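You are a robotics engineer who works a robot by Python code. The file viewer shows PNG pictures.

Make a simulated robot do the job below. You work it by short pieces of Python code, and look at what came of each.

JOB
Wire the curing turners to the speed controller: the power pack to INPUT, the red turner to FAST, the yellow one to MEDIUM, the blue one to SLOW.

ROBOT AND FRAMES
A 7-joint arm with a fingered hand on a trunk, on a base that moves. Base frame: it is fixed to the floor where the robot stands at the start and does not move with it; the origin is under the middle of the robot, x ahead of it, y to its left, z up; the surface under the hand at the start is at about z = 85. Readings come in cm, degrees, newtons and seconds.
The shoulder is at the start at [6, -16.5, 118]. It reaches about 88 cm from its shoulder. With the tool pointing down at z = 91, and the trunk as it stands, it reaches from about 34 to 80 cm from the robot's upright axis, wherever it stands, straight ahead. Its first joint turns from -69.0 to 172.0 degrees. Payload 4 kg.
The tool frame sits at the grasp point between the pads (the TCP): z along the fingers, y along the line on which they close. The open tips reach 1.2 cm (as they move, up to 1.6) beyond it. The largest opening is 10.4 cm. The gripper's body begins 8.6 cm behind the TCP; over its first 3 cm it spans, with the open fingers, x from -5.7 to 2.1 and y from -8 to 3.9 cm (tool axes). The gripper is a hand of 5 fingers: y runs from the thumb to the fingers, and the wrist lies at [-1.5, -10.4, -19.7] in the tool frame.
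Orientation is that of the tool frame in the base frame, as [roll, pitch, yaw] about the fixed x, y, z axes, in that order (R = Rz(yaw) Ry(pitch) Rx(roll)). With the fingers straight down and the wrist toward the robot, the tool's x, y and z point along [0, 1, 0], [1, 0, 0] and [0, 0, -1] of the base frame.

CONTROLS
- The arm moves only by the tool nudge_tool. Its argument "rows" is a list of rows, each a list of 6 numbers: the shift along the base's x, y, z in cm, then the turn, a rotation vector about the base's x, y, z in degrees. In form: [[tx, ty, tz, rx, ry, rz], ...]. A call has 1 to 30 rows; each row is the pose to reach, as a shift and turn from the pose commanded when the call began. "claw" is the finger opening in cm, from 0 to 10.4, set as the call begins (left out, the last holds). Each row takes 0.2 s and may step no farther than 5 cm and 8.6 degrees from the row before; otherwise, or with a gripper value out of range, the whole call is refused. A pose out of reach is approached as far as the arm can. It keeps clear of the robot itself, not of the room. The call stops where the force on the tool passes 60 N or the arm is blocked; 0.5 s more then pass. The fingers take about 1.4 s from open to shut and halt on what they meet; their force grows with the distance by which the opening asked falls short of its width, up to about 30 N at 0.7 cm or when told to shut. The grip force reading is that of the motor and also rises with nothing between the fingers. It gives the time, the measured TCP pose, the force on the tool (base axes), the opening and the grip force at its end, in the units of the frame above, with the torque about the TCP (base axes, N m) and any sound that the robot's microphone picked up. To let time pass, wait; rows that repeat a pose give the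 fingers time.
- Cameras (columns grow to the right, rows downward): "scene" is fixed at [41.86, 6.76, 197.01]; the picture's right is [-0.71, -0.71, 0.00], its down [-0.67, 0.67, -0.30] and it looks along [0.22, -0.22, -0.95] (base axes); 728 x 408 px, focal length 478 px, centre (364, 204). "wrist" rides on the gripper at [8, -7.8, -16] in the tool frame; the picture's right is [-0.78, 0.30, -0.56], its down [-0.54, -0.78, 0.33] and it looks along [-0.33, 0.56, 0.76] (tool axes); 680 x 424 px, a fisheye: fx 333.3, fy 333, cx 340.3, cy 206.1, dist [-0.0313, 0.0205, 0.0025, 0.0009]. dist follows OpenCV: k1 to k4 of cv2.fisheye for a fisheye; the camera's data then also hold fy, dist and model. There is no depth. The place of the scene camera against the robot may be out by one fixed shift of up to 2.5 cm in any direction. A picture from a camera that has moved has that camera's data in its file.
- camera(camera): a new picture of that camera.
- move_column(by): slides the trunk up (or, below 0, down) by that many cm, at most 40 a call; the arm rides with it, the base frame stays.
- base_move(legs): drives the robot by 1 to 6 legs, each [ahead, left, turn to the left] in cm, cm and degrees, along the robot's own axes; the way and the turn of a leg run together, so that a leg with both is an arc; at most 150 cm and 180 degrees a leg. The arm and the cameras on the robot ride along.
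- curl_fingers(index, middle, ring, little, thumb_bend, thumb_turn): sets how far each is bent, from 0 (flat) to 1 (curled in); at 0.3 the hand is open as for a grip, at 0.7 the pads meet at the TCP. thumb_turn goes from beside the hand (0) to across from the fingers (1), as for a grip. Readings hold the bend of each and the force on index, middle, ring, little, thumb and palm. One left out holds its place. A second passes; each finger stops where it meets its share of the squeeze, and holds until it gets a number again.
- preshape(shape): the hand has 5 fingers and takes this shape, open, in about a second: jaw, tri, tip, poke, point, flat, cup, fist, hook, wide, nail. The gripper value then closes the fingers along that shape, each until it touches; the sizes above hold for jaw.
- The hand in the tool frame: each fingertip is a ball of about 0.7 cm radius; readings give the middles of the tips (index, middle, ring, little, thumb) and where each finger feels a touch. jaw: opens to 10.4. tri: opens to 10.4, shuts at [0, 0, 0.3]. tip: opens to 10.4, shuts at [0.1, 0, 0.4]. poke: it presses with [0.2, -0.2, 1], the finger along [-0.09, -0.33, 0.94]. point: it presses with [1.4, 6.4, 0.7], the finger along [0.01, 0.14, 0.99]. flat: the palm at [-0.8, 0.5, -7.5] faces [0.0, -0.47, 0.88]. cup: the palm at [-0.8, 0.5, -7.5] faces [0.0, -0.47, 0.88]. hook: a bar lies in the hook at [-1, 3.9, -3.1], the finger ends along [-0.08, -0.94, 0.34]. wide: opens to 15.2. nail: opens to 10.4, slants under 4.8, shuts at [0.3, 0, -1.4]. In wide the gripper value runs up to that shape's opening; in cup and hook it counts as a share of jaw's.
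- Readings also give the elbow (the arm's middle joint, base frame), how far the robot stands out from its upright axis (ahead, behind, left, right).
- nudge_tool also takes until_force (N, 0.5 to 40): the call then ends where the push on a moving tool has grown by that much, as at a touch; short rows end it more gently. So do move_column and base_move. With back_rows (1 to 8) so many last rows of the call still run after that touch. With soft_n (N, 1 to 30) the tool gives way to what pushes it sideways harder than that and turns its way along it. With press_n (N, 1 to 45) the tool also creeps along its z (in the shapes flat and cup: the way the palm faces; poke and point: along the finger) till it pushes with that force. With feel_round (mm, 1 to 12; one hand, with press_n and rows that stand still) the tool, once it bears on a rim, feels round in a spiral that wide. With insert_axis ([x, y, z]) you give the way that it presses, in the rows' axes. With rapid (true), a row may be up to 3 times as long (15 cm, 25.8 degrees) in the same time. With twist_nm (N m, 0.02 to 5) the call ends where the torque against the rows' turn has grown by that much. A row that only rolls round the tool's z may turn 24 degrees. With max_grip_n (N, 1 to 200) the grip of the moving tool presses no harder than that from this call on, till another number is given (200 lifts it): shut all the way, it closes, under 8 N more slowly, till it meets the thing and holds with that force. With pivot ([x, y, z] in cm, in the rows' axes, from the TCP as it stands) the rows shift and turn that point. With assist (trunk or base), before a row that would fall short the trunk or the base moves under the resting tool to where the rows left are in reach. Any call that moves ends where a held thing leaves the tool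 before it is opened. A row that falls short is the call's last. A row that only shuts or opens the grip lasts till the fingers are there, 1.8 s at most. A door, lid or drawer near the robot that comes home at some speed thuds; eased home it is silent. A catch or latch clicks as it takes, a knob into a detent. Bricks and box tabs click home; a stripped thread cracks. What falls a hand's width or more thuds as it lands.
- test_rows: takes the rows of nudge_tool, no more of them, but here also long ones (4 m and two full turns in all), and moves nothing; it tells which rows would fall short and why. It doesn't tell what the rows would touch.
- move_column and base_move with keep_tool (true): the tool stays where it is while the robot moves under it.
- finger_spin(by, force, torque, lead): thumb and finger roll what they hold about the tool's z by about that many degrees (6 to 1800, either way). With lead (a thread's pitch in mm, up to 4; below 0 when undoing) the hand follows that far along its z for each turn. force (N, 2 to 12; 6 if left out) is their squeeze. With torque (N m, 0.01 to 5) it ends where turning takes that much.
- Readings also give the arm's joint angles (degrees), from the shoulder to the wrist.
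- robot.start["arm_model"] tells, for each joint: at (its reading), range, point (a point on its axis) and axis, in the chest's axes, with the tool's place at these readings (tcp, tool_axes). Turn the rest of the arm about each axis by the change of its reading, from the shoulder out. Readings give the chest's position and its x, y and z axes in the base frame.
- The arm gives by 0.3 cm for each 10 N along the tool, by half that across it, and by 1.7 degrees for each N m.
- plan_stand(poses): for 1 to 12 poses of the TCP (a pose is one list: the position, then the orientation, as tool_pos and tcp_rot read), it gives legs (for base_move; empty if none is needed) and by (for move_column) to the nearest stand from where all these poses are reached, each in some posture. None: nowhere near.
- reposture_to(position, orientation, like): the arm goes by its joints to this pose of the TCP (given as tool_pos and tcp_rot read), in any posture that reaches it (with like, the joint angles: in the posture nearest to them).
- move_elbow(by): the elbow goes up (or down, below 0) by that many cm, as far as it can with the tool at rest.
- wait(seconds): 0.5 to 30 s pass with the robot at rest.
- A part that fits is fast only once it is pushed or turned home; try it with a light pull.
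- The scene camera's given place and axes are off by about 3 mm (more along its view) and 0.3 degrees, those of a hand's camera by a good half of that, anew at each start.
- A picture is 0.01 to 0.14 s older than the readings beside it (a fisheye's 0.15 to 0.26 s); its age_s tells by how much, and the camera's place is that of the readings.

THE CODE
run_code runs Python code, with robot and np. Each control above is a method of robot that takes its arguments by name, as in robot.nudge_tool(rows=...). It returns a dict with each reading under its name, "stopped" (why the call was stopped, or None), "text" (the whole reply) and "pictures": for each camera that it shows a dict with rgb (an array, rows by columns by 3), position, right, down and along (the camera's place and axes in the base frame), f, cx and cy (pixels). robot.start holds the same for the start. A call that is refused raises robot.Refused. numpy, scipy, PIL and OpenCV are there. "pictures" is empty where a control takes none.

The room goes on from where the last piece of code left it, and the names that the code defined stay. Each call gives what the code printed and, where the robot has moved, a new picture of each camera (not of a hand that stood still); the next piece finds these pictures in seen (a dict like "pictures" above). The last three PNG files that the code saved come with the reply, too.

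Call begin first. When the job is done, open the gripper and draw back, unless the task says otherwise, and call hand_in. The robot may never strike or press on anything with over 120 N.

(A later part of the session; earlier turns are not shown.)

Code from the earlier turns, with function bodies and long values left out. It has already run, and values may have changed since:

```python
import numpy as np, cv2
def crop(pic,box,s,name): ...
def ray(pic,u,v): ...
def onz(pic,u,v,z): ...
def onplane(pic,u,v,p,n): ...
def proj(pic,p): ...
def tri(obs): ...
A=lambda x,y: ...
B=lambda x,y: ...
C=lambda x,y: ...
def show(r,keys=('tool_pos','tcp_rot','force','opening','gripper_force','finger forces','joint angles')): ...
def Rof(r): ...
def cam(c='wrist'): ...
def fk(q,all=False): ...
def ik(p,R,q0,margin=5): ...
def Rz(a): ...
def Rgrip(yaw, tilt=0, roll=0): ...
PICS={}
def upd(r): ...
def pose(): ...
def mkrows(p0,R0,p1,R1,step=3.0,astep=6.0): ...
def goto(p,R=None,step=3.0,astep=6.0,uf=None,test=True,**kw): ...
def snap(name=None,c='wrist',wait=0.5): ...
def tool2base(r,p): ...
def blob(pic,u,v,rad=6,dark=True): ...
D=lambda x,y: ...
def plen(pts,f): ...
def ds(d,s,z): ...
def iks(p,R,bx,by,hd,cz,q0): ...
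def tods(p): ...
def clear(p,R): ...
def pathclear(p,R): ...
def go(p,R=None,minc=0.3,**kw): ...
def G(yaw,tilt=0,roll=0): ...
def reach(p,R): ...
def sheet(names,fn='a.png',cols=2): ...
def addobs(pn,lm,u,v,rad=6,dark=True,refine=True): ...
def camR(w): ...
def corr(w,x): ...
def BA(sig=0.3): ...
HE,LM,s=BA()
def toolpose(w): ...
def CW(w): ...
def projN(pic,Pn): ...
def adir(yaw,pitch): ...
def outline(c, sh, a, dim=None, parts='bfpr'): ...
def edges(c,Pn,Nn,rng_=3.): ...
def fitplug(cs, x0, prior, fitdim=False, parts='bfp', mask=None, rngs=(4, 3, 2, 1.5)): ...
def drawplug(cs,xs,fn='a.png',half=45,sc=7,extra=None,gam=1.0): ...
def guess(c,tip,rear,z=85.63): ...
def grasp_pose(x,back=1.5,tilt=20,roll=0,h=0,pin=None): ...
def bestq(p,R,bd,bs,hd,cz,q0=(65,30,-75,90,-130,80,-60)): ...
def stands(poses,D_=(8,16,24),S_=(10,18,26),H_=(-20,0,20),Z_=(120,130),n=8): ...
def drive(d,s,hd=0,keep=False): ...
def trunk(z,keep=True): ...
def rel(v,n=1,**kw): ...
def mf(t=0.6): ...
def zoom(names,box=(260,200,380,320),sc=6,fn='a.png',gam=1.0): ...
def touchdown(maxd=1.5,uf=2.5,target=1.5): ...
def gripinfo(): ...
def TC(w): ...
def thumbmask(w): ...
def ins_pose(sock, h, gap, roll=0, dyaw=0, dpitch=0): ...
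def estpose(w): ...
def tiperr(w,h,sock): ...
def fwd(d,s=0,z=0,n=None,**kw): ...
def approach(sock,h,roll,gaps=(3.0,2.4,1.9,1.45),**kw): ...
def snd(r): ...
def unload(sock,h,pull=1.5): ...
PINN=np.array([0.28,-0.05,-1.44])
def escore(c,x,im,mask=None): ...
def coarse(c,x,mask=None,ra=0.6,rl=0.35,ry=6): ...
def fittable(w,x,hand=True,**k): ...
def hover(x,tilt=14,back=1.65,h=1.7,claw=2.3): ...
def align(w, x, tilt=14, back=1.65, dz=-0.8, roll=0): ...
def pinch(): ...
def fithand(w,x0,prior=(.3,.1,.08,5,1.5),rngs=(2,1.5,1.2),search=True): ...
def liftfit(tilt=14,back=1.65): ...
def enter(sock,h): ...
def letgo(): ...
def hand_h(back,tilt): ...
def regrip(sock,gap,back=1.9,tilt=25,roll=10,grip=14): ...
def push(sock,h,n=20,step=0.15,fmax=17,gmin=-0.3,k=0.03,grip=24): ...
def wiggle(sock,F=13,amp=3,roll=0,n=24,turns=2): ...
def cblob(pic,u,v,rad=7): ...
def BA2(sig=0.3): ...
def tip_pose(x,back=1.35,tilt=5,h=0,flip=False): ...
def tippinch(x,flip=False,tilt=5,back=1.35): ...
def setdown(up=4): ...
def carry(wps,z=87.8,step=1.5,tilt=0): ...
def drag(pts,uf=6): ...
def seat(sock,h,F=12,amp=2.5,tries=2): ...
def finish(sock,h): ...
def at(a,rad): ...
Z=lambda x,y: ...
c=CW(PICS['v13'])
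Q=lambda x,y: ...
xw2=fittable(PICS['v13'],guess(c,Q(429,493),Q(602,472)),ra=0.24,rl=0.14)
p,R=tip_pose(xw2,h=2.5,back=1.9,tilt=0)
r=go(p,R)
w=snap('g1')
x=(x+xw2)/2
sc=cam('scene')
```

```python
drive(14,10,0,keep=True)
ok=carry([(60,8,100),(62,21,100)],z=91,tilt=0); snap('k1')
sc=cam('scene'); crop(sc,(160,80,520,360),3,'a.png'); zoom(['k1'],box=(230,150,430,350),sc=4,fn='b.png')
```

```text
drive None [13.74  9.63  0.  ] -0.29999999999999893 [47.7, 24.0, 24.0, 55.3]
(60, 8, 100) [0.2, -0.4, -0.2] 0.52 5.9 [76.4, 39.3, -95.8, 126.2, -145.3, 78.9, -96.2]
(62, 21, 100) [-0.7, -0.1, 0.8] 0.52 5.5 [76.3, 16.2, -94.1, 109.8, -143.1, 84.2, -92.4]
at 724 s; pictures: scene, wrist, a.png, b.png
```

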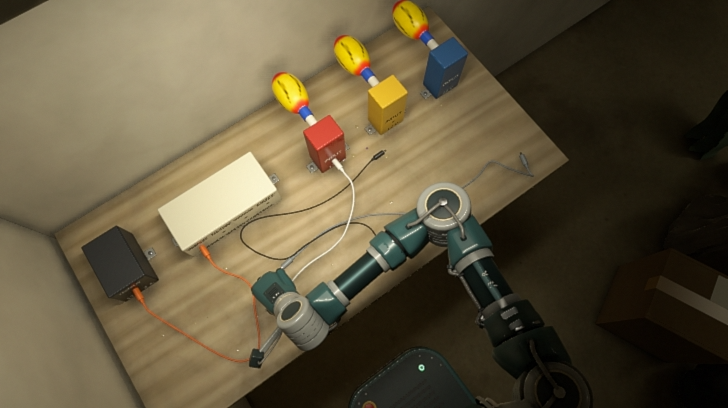

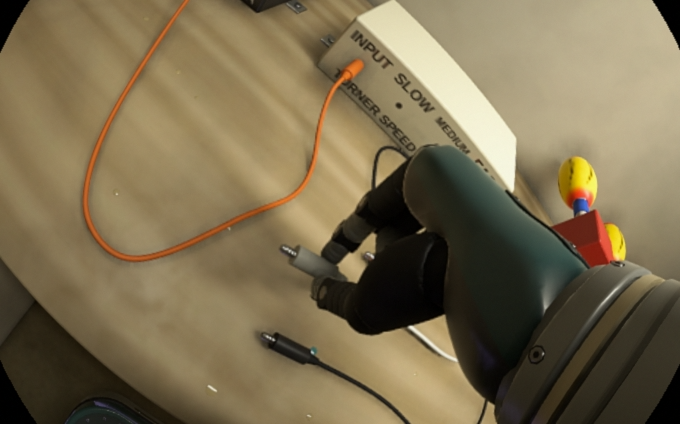

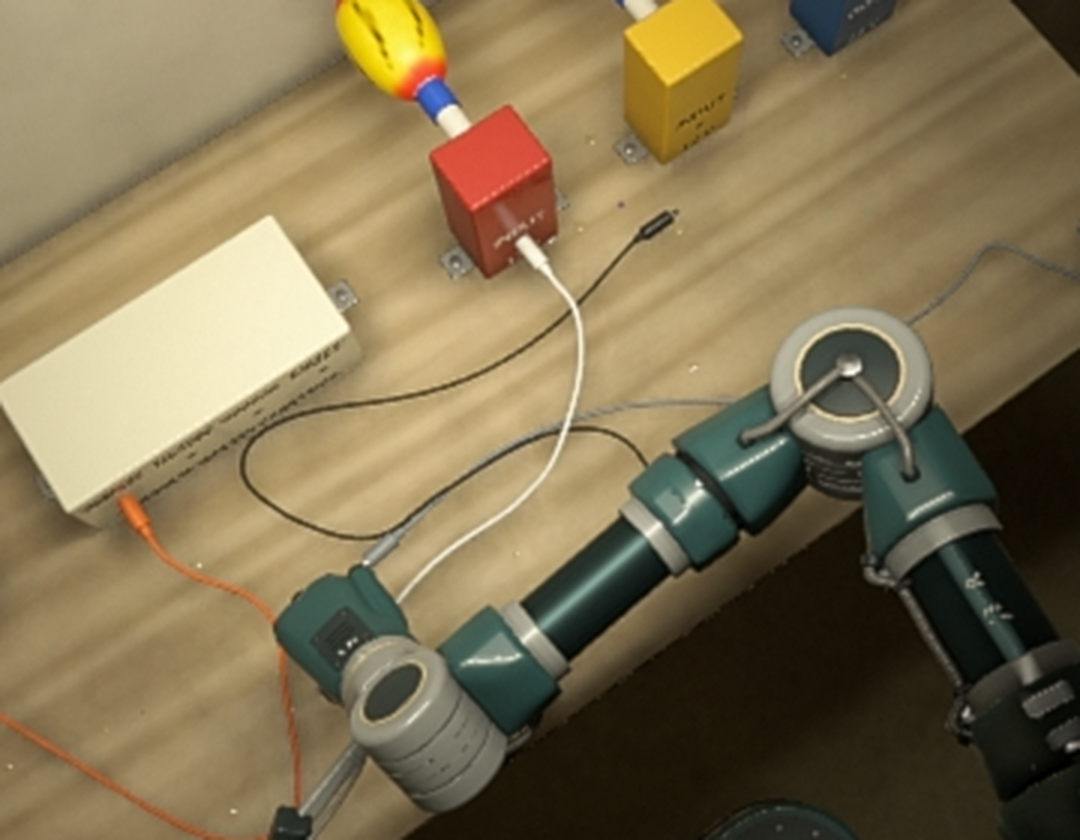

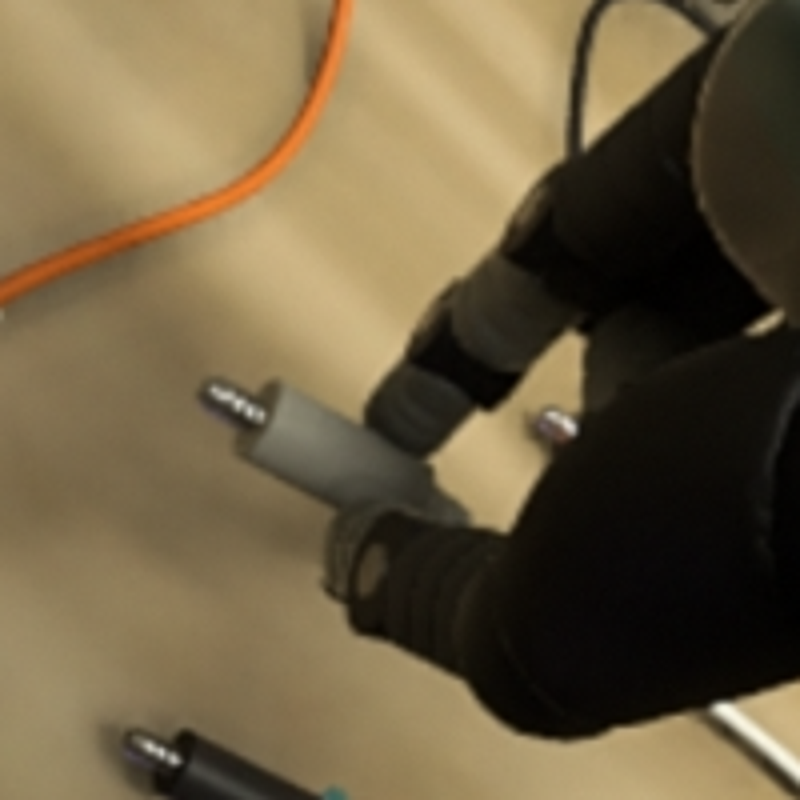

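```python
ok=carry([(63.5,21,95)],z=88.5,tilt=0); ok=carry([(63.8,22.5,92)],z=87.6,tilt=0)
w=setdown(up=4)
r=go(ds(65,16,91.5),G(90,5,0))
w=snap('v14'); crop(w,(140,150,440,400),3.5,'a.png')
```

```text
(63.5, 21, 95) [1.0, -0.7, 0.1] 0.52 5.6 [74.2, 14.1, -95.5, 104.6, -145.5, 84.6, -89.2]
(63.8, 22.5, 92) [0.3, -0.2, 0.3] 0.52 6.0 [73.2, 10.8, -95.7, 101.1, -146.1, 85.9, -86.9]
open 0.5 gf 6.4 ff [6.5, 0.1, 0.1, 0.1, 6.8, 0.0] tips [0.13, 0.9, 0.48] [-0.04, -1.31, 0.34] touch [[0.12, 0.59, 0.63], None, None, None, [0.0, -0.71, 0.5]] stopped stopped in row 11: the force on the tool changed by as much as was asked; the commanded pose now lies on the row's line, as far along as the tool got
at 735 s; pictures: scene, wrist, a.png
```

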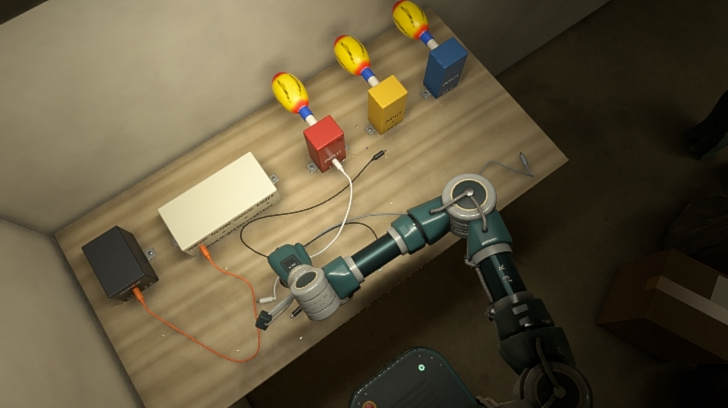

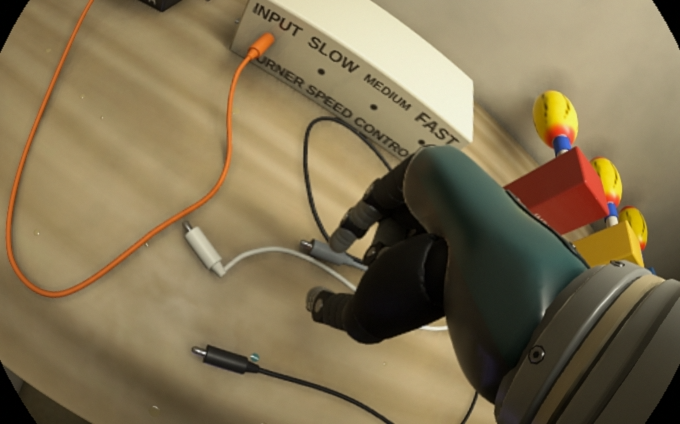

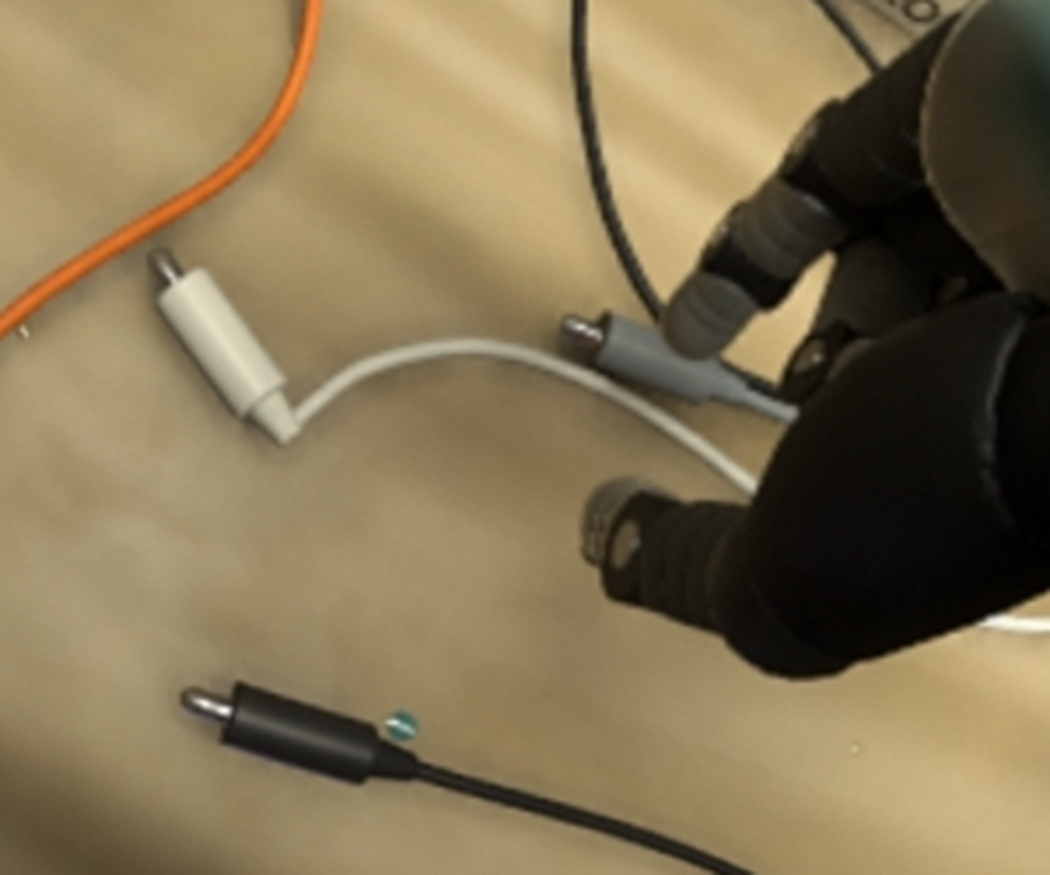

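```python
c=CW(PICS['v14']); 
xw2=fittable(PICS['v14'],guess(c,Q(153,251),Q(265,400)),ra=0.24,rl=0.14); print(xw2,tods(xw2[:3]))
drive(15,21,-8,keep=True)
print(reach(*grasp_pose(xw2,h=0,tilt=14,pin=PINN)))
x=hover(xw2,back=1.6,claw=2.2)
```

```text
[67.68 13.53 85.64 57.91  0.06] [64.56 24.4  85.64]
drive None [14.92 21.26  0.  ] -7.700000000000001 [54.8, 24.0, 24.0, 40.6]
ok
stopped: None | tool_pos=[66.84, 12.19, 86.09] tcp_rot=[-179.9, -14.2, 57.7] force=[-0.3, 0.7, 0.3] opening=2.28 gripper_force=0.1 finger forces=[0.1, 0.0, 0.0, 0.0, 0.0, 0.0] joint angles=[65.6, 20.6, -93.3, 110.9, -155.0, 87.2, -66.4]
[67.58 13.49 85.64 57.69  0.04]
crop origin 265 211 scale 7
at 746 s; pictures: scene, wrist, a.png
```

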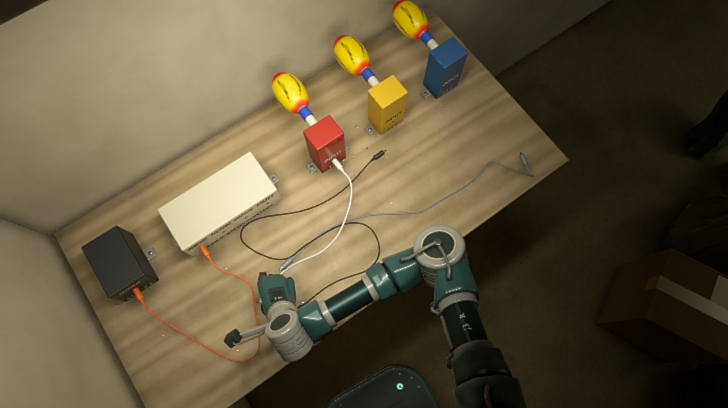

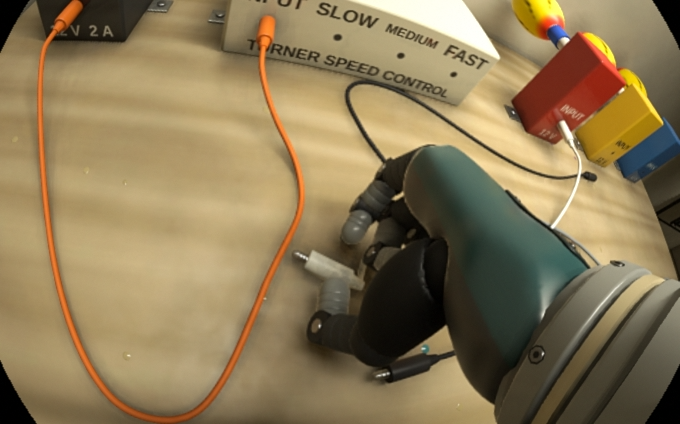

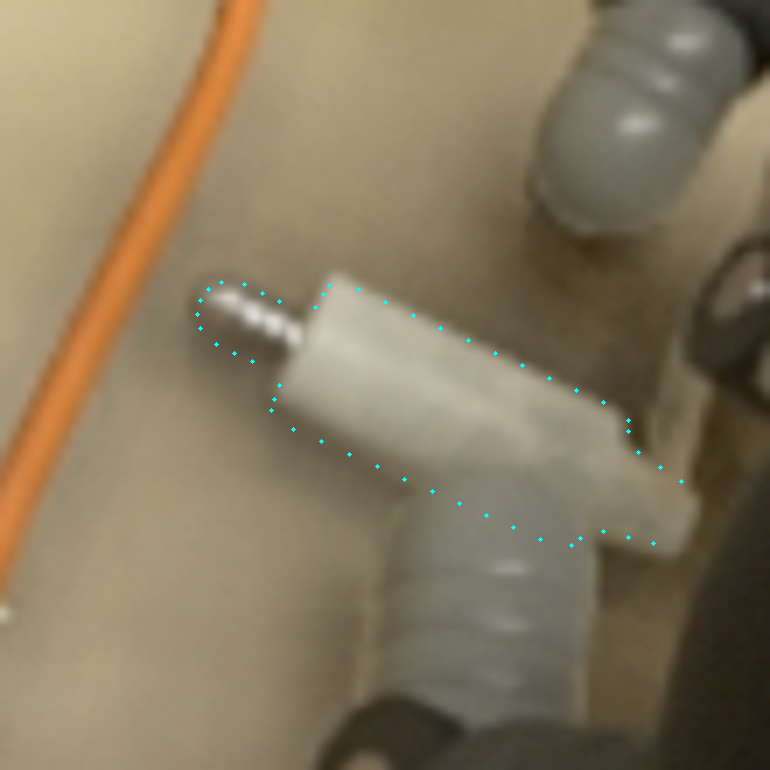

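```python
align(PICS['g1'],x,back=1.6); pinch()
h=liftfit(back=1.65)
zoom(['g2','g4','g5'],box=(270,190,390,310),sc=4,gam=0.8)
```

```text
align [-0.09 -0.03 -0.8 ] [-0.28 -0.03  0.04]
touchdown [-0.22  0.31  3.94] [66.76, 12.26, 84.33] [0.0, 0.0, 0.0, 0.0, 3.7, 0.1] [None, None, None, None, [-0.2, -2.22, -0.69]]
open 0.85 gf 5.9 ff [5.4, 0.1, 0.1, 0.0, 5.4, 0.0] tips [0.43, 0.95, -1.35] [0.29, -1.32, -1.5] touch [[0.29, 0.67, -1.16], None, None, None, [0.16, -0.77, -1.43]] stopped None
open 0.72 gf 14.0 ff [14.0, 0.0, 0.0, 0.0, 13.1, 0.0] tips [0.41, 0.9, -1.42] [0.29, -1.29, -1.63] touch [[0.31, 0.64, -1.27], None, None, None, [0.23, -0.88, -1.48]] stopped None
on table [ 1.76 -0.25 -0.98 -3.83 13.83] 85.73761777042986
open 0.58 gf 6.3 ff [5.8, 0.0, 0.1, 0.0, 6.1, 0.0] tips [0.41, 0.97, -1.33] [0.28, -1.26, -1.48] touch [[0.41, 0.46, -1.13], None, None, None, [0.34, -0.74, -1.37]] stopped None
lifted [ 1.87 -0.25 -0.92 -0.9  13.6 ]
crop origin 282 212 scale 8
at 758 s; pictures: scene, wrist, b.png, a.png
```

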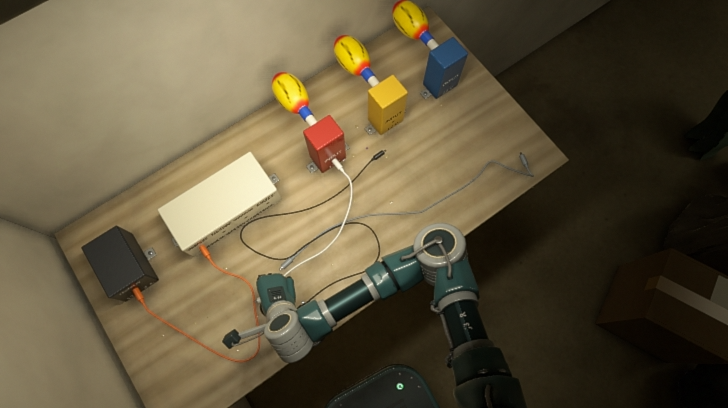

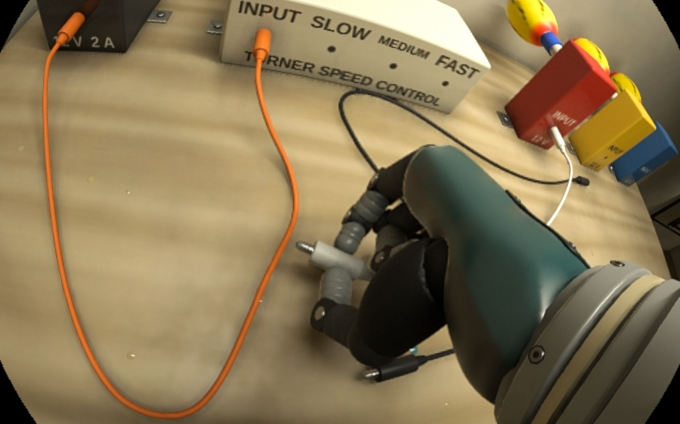

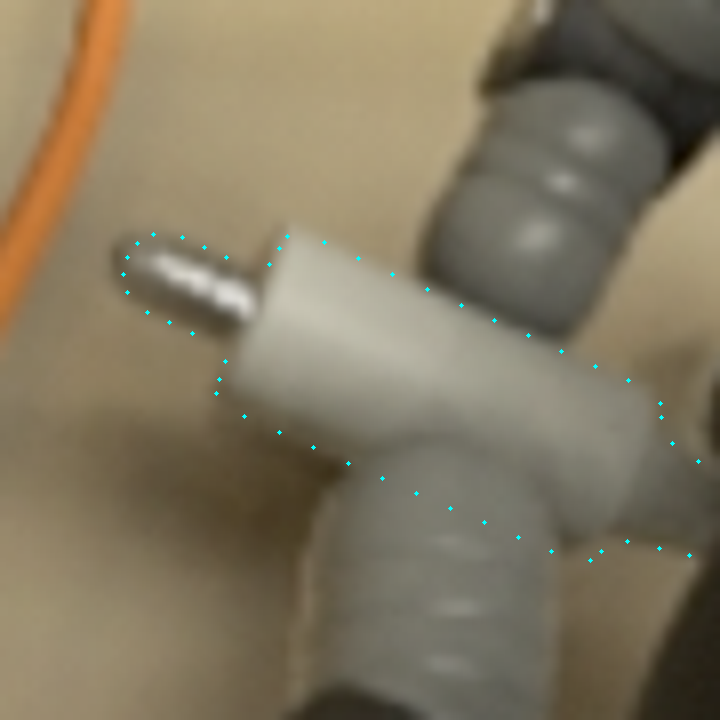

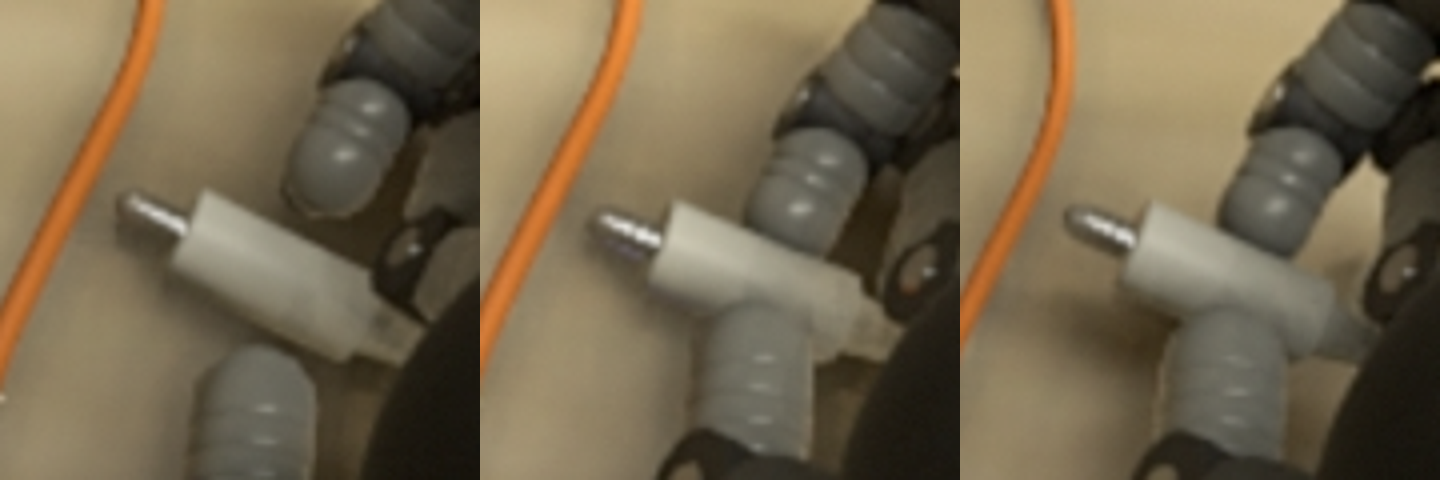

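```python
h=np.array([1.92,-0.25,-0.96,-1.2,13.6])
r=go(ds(65,18,90),G(50,14,5),step=2,astep=4)
drive(23,13,0,keep=True); trunk(126)
r=go(ds(69,12,89.5),G(15,14,10),step=2,astep=4)
p,R=ins_pose(LM['FA'],h,5.5,12); r=go(p,R,step=2,astep=4); show(r); gripinfo()
w=snap('i1'); h2=fithand(w,h,search=False); print(h,h2)
drawplug([TC(w)],h,half=70,sc=6,gam=0.8)
```

```text
drive None [23.21 12.67  0.  ] -0.40000000000000036 [46.5, 24.0, 24.0, 31.1]
trunk None [24.86, 8.59, 125.97]
stopped: None | tool_pos=[76.07, -1.65, 87.65] tcp_rot=[-167.2, -13.0, -14.1] force=[0.3, -0.4, -0.2] opening=0.66 gripper_force=7.5 finger forces=[6.6, 0.0, 0.1, 0.0, 7.0, 0.0] joint angles=[73.8, 18.1, -99.6, 91.9, -121.9, 99.0, -4.8]
open 0.66 gf 7.5 ff [6.6, 0.0, 0.1, 0.0, 7.0, 0.0] tips [0.41, 0.91, -1.41] [0.28, -1.26, -1.48] touch [[0.44, 0.5, -1.34], None, None, None, [0.4, -0.84, -1.41]] stopped None
[ 1.92 -0.25 -0.96 -1.2  13.6 ] [ 1.87 -0.24 -0.92  0.1  14.92]
crop origin 256 186 scale 6
at 770 s; pictures: scene, wrist, a.png
```

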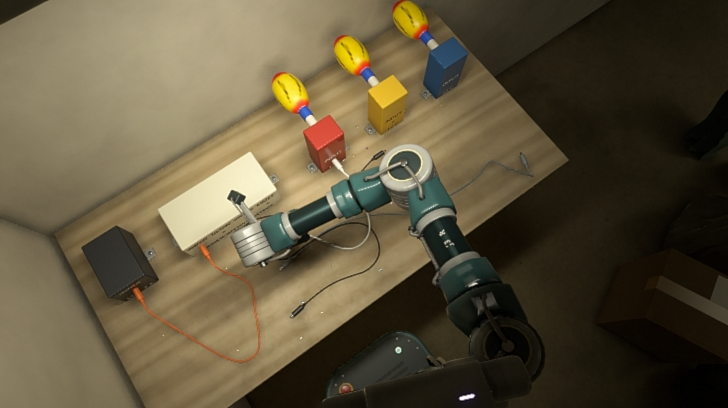

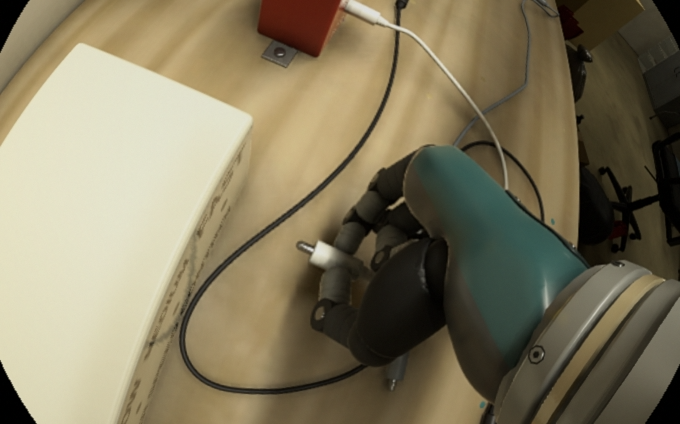

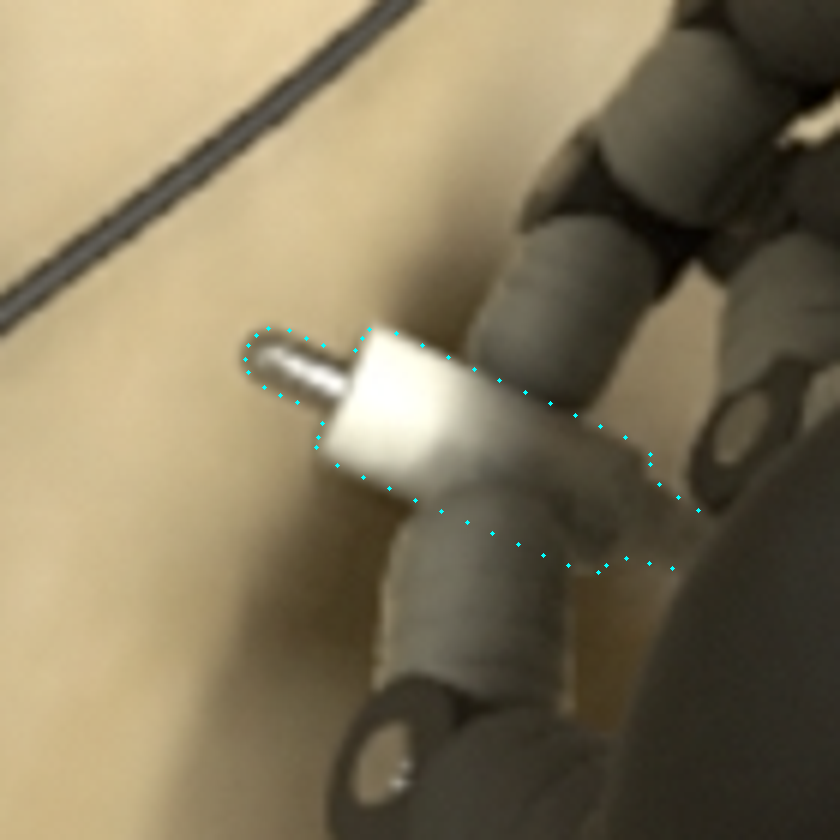

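```python
w=approach(LM['FA'],h,12); fwd(0,-0.05)
e=enter(LM['FA'],h)
if e[0]<0.85: ok=seat(LM['FA'],h,F=13,amp=2.5,tries=2)
```

```text
err [-0.02  0.17  0.05 -0.05 -0.04]
  err [ 0.03  0.06 -0.12 -0.   -0.02]
  err [ 0.03 -0.01 -0.01  0.   -0.05]
  err [ 0.14 -0.02 -0.16 -0.03 -0.  ]
mean [ 0.05  0.05 -0.06 -0.02 -0.03]
contact F [-1.96  0.74  0.19] [ 0.73 -0.15  0.12  0.01  0.05] True
open 0.68 gf 6.0 ff [6.5, 0.1, 0.0, 0.1, 7.2, 0.0] tips [0.4, 0.89, -1.41] [0.28, -1.26, -1.48] touch [[0.36, 0.53, -1.29], None, None, None, [0.29, -0.82, -1.41]] stopped None
pre [-4.67 -0.21  0.1 ] [ 0.57 -0.03 -0.05]
open 0.62 gf 24.0 ff [20.6, 0.0, 0.0, 0.0, 20.6, 0.1] tips [0.4, 0.94, -1.31] [0.34, -1.26, -1.62] touch [[0.24, 0.41, -1.32], None, None, None, [0.27, -0.67, -1.53]] stopped None
None ['heard: snap'] [-12.31  -0.32   2.8 ]
[-12.78  -1.29   2.54] [-0.14 -0.05  0.05 -0.07 -0.03] ['heard: snap']
open 0.61 gf 24.4 ff [22.8, 0.0, 0.0, 0.1, 22.3, 0.0] tips [0.4, 0.94, -1.31] [0.26, -1.16, -1.6] touch [[0.37, 0.51, -1.35], None, None, None, [0.26, -0.66, -1.44]] stopped None
at 788 s; pictures: scene, wrist, a.png
```

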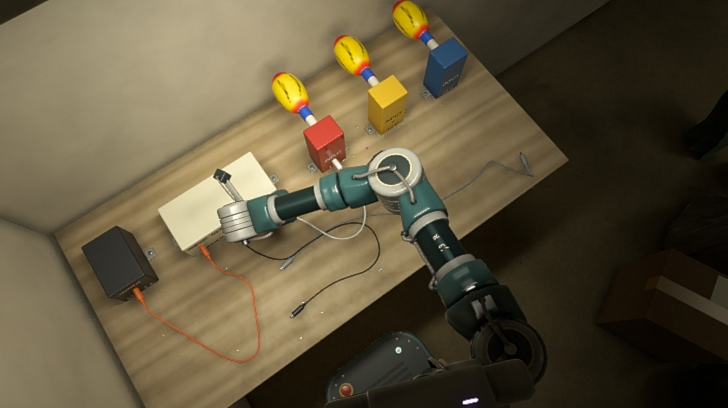

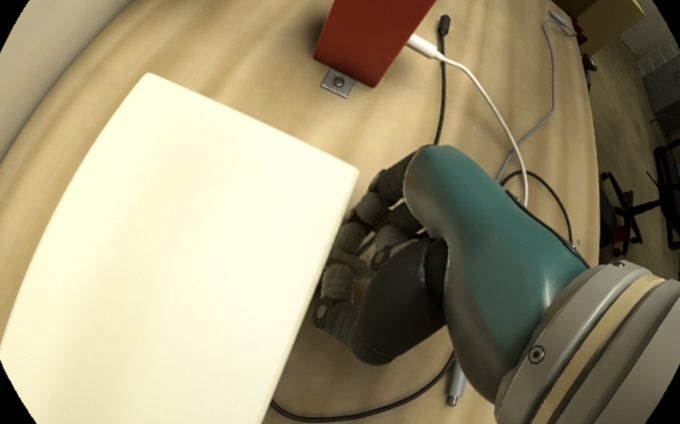

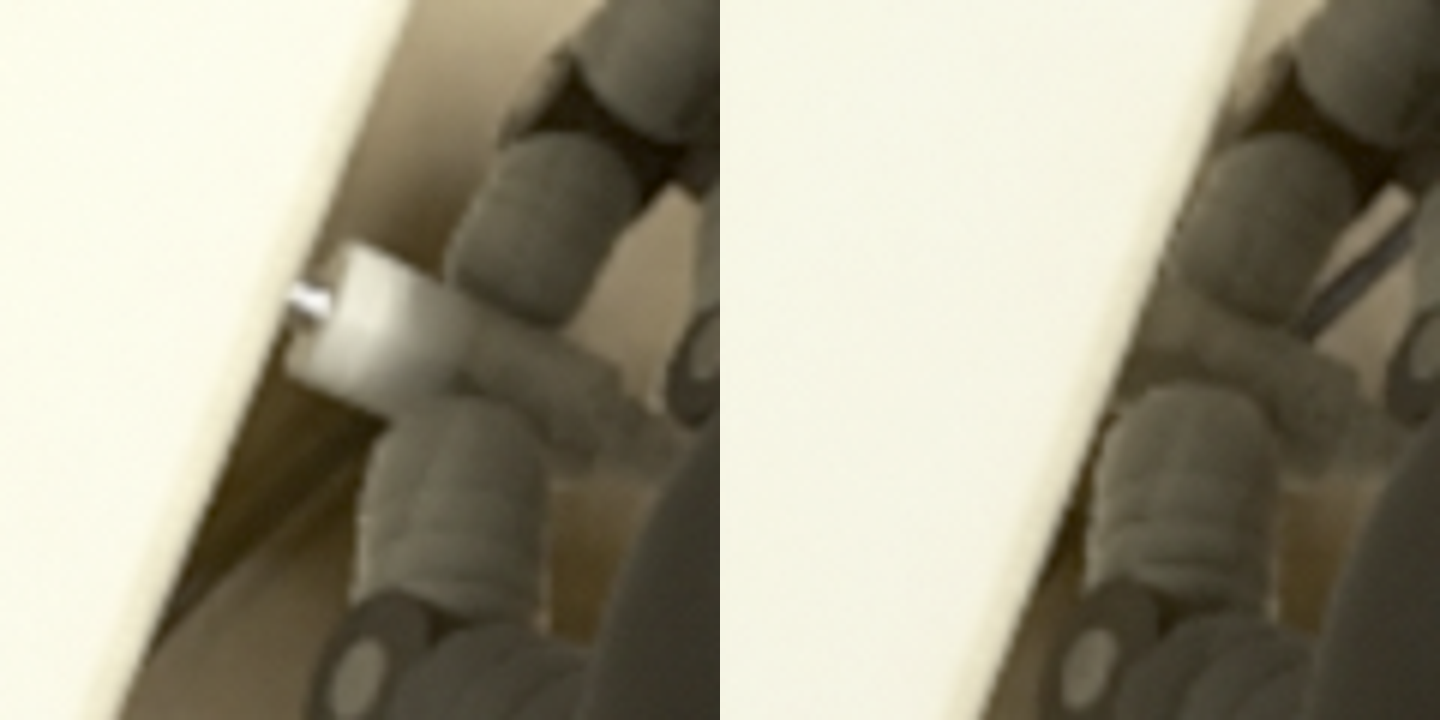

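```python
finish(LM['FA'],h)
r=go(ds(72,6,95),G(45,20,0)); w=snap('v15'); crop(w,(60,60,400,330),3,'b.png')
r=go(ds(68,-2,97),G(70,10,0))
upd(robot.preshape(shape='tip')); rel([0,0,0],3,claw=2.4)
drive(16,-12,0); trunk(122)
r=go(ds(73,-26,92),G(85,0,0)); show(r)
w=snap('v16'); crop(w,(100,100,440,380),3,'a.png')
```

```text
unloaded F [2.63 0.9  1.84] [0.06 0.02 0.1 ]
[] [0.9, -0.4, 0.6]
drive None [ 16.07 -12.57   0.  ] -0.09999999999999964 [49.5, 24.0, 24.0, 52.2]
trunk None [13.87, -15.03, 121.92]
stopped: None | tool_pos=[67.82, -37.53, 92.01] tcp_rot=[-180.0, -0.2, 75.7] force=[0.0, -0.1, 0.7] opening=2.23 gripper_force=0.0 finger forces=[0.0, 0.1, 0.0, 0.0, 0.0, 0.1] joint angles=[99.5, 44.2, -120.4, 108.7, -132.7, 57.3, -91.6]
at 811 s; pictures: scene, wrist, b.png, a.png
```

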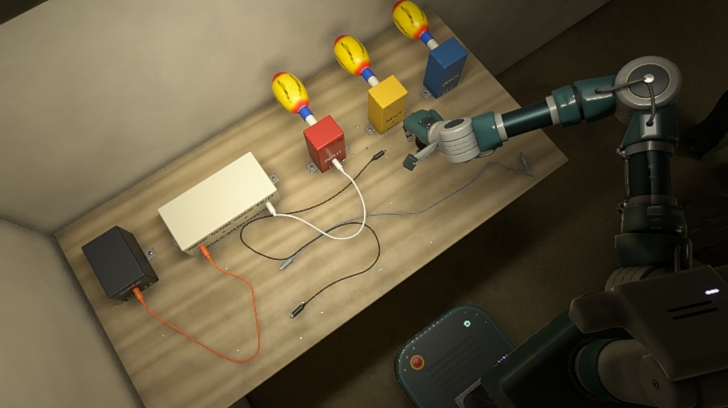

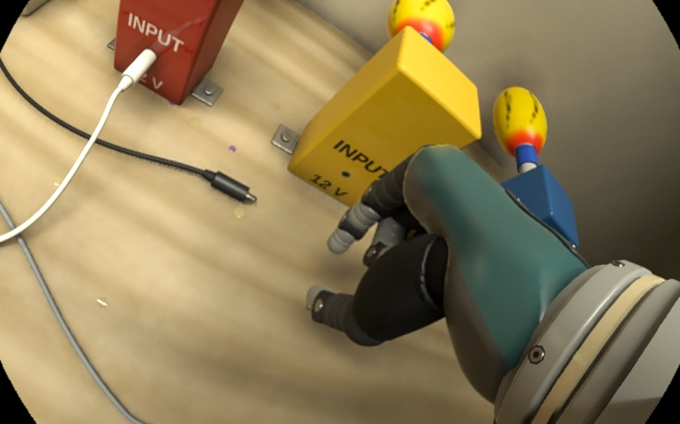

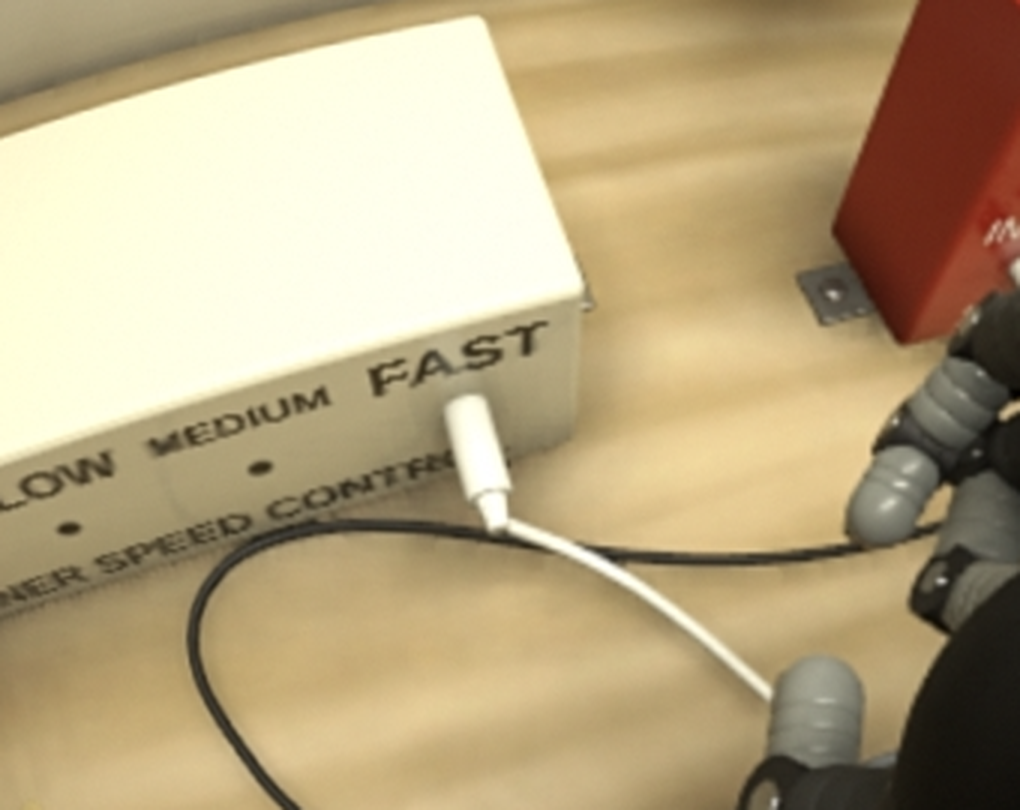

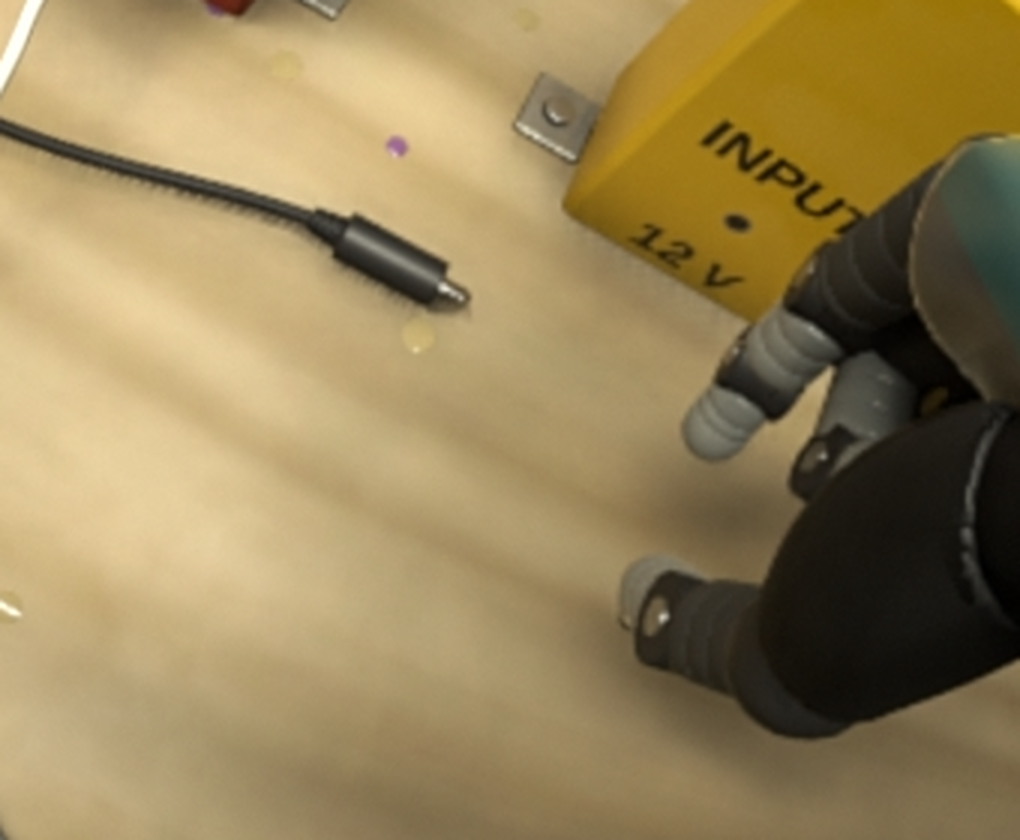

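```python
c=CW(PICS['v16']); Q=lambda x,y:(100+x/3-.5,100+y/3-.5)
xb1=fittable(PICS['v16'],guess(c,Q(470,300),Q(343,237)),ra=0.3,rl=0.2); print(xb1,tods(xb1[:3]))
for dy in (0,-10,-15):
    y=xb1.copy(); y[:3]=xb1[:3]-1.5*adir(xb1[3],0)+1.5*adir(xb1[3]+dy,0); y[3]+=dy
    p,R=tip_pose(y,flip=True,tilt=0,back=1.5)
    print(dy,[tods(p+R@np.array(q)) for q in [(-5.8,4.1,-4),(-4,4.1,-4),(0.5,5.5,-4)]])
```

```text
[ 73.53 -32.96  85.64 -98.05  -0.12] [ 77.92 -20.51  85.64]
0 [array([ 82.05, -24.75,  90.43]), array([ 82.  , -22.95,  90.43]), array([ 83.3 , -18.42,  90.46])]
-10 [array([ 80.99, -25.38,  90.43]), array([ 81.26, -23.6 ,  90.43]), array([ 83.32, -19.37,  90.46])]
-15 [array([ 80.42, -25.63,  90.43]), array([ 80.84, -23.88,  90.43]), array([ 83.26, -19.84,  90.46])]
at 811 s; pictures: none, as the robot has not moved
```

```python
def turned(x,dy,back=1.5):
    y=x.copy(); y[:3]=x[:3]-back*adir(x[3],0)+back*adir(x[3]+dy,0); y[3]+=dy; return y
p,R=tip_pose(turned(xb1,-15),flip=True,tilt=0,back=1.5,h=3); r=go(p,R,claw=2.6,uf=4,minc=0); show(r)
w=snap('g1'); x=fittable(w,xb1,ra=0.32,rl=0.21); print(x); drawplug([CW(w)],x,'b.png',half=55,sc=7,gam=0.7)
tippinch(turned((x+xb1)/2,-15),flip=True,tilt=0,back=1.5)
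```

```text
stopped: None | tool_pos=[73.71, -31.5, 89.43] tcp_rot=[179.1, 0.4, 66.9] force=[-0.1, 0.2, 0.8] opening=2.64 gripper_force=0.1 finger forces=[0.0, 0.0, 0.1, 0.0, 0.0, 0.0] joint angles=[93.0, 27.5, -116.6, 93.7, -131.3, 63.9, -82.3]
[ 73.58 -32.98  85.64 -98.4    0.06]
crop origin 256 225 scale 7
touchdown [-0.06 -0.8   3.17] [73.84, -31.47, 86.22] [0.0, 0.1, 0.0, 0.0, 3.3, 0.1] [None, None, None, None, [0.37, -2.41, 1.26]]
open 0.8 gf 6.2 ff [5.1, 0.0, 0.1, 0.1, 8.8, 0.0] tips [0.15, 0.81, 0.46] [0.04, -1.46, 0.24] touch [[-0.05, 0.35, 0.44], None, None, None, [0.22, -1.28, 0.66]] stopped None
open 0.81 gf 6.3 ff [5.5, 0.1, 0.0, 0.1, 5.8, 0.1] tips [0.15, 0.81, 0.46] [0.04, -1.46, 0.24] touch [[0.01, 0.43, 0.46], None, None, None, [0.17, -0.94, 0.45]] stopped None
at 826 s; pictures: scene, wrist, b.png
```

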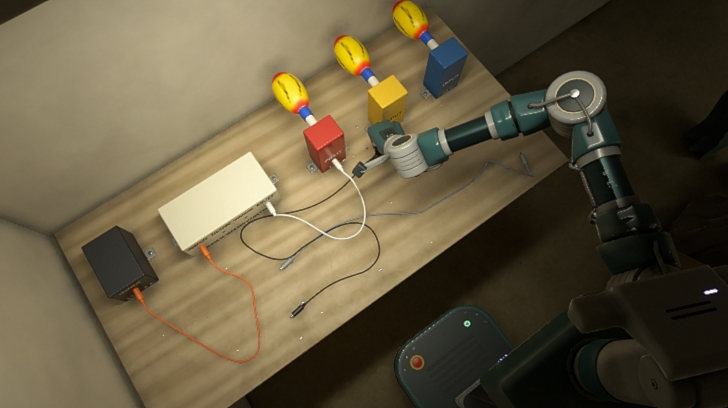

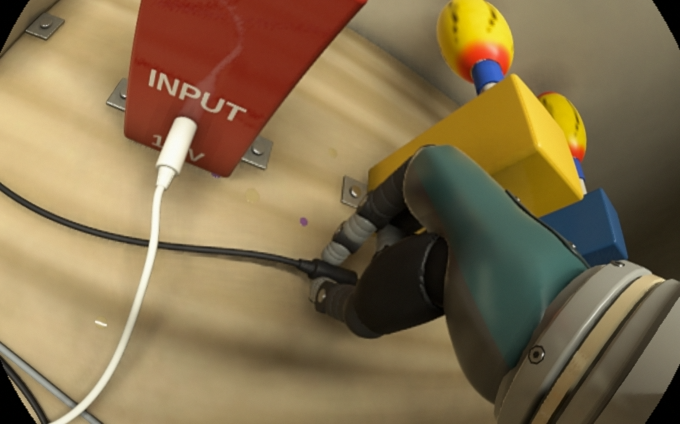

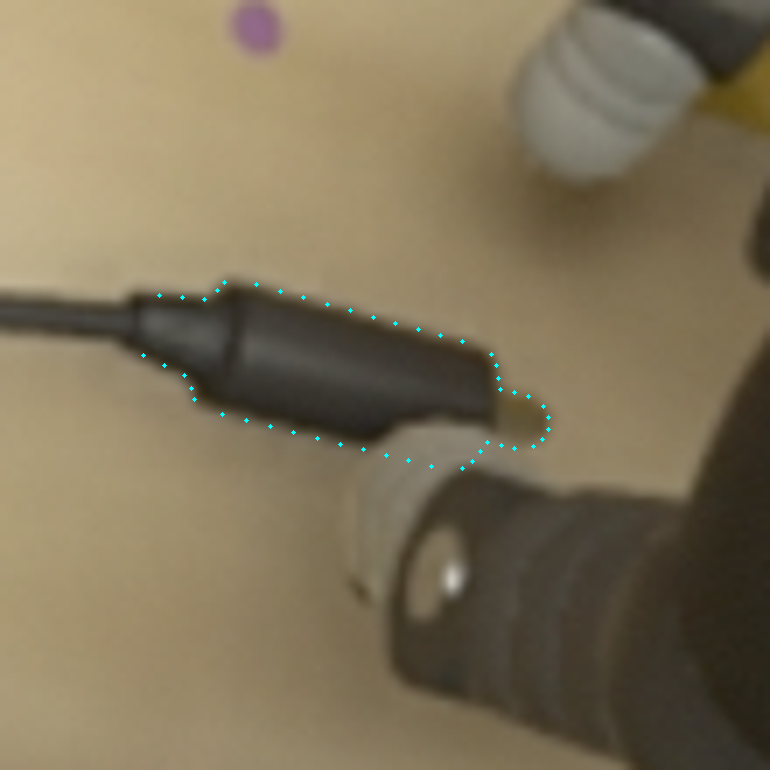

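```python
ok=carry([(73,-21,75),(70,-30,90)],z=87.8,tilt=0)
drive(22,-26,2,keep=True)
ok=carry([(68,-39,105),(69.5,-45,122)],z=87.8,tilt=0)
w=setdown(up=6)
r=go(ds(66,-44,94),G(70,0,0))
sc=cam('scene'); crop(sc,(160,60,560,360),3,'a.png')
```

```text
(73, -21, 75) [0.5, 0.7, -0.4] 0.81 5.6 [91.4, 33.1, -118.0, 104.1, -137.9, 67.4, -74.8]
(70, -30, 90) [-0.3, 0.4, -0.1] 0.81 6.1 [95.1, 52.6, -123.5, 112.8, -144.0, 51.2, -92.9]
drive None [ 21.73 -25.8    0.  ] 1.9000000000000004 [52.3, 24.0, 24.0, 43.6]
(68, -39, 105) [0.5, 0.3, 0.1] 0.81 5.8 [94.0, 61.0, -122.4, 128.8, -148.9, 52.4, -100.0]
(69.5, -45, 122) [0.0, 1.1, -0.1] 0.81 6.3 [100.7, 71.5, -126.9, 120.2, -124.8, 31.4, -143.6]
open 0.77 gf 6.3 ff [5.3, 0.1, 0.1, 0.1, 5.6, 0.0] tips [0.15, 0.81, 0.46] [-0.15, -1.35, 0.29] touch [[0.02, 0.34, 0.44], None, None, None, [0.01, -0.91, 0.29]] stopped stopped in row 13: the force on the tool changed by as much as was asked; the commanded pose now lies on the row's line, as far along as the tool got
at 845 s; pictures: scene, wrist, a.png
```

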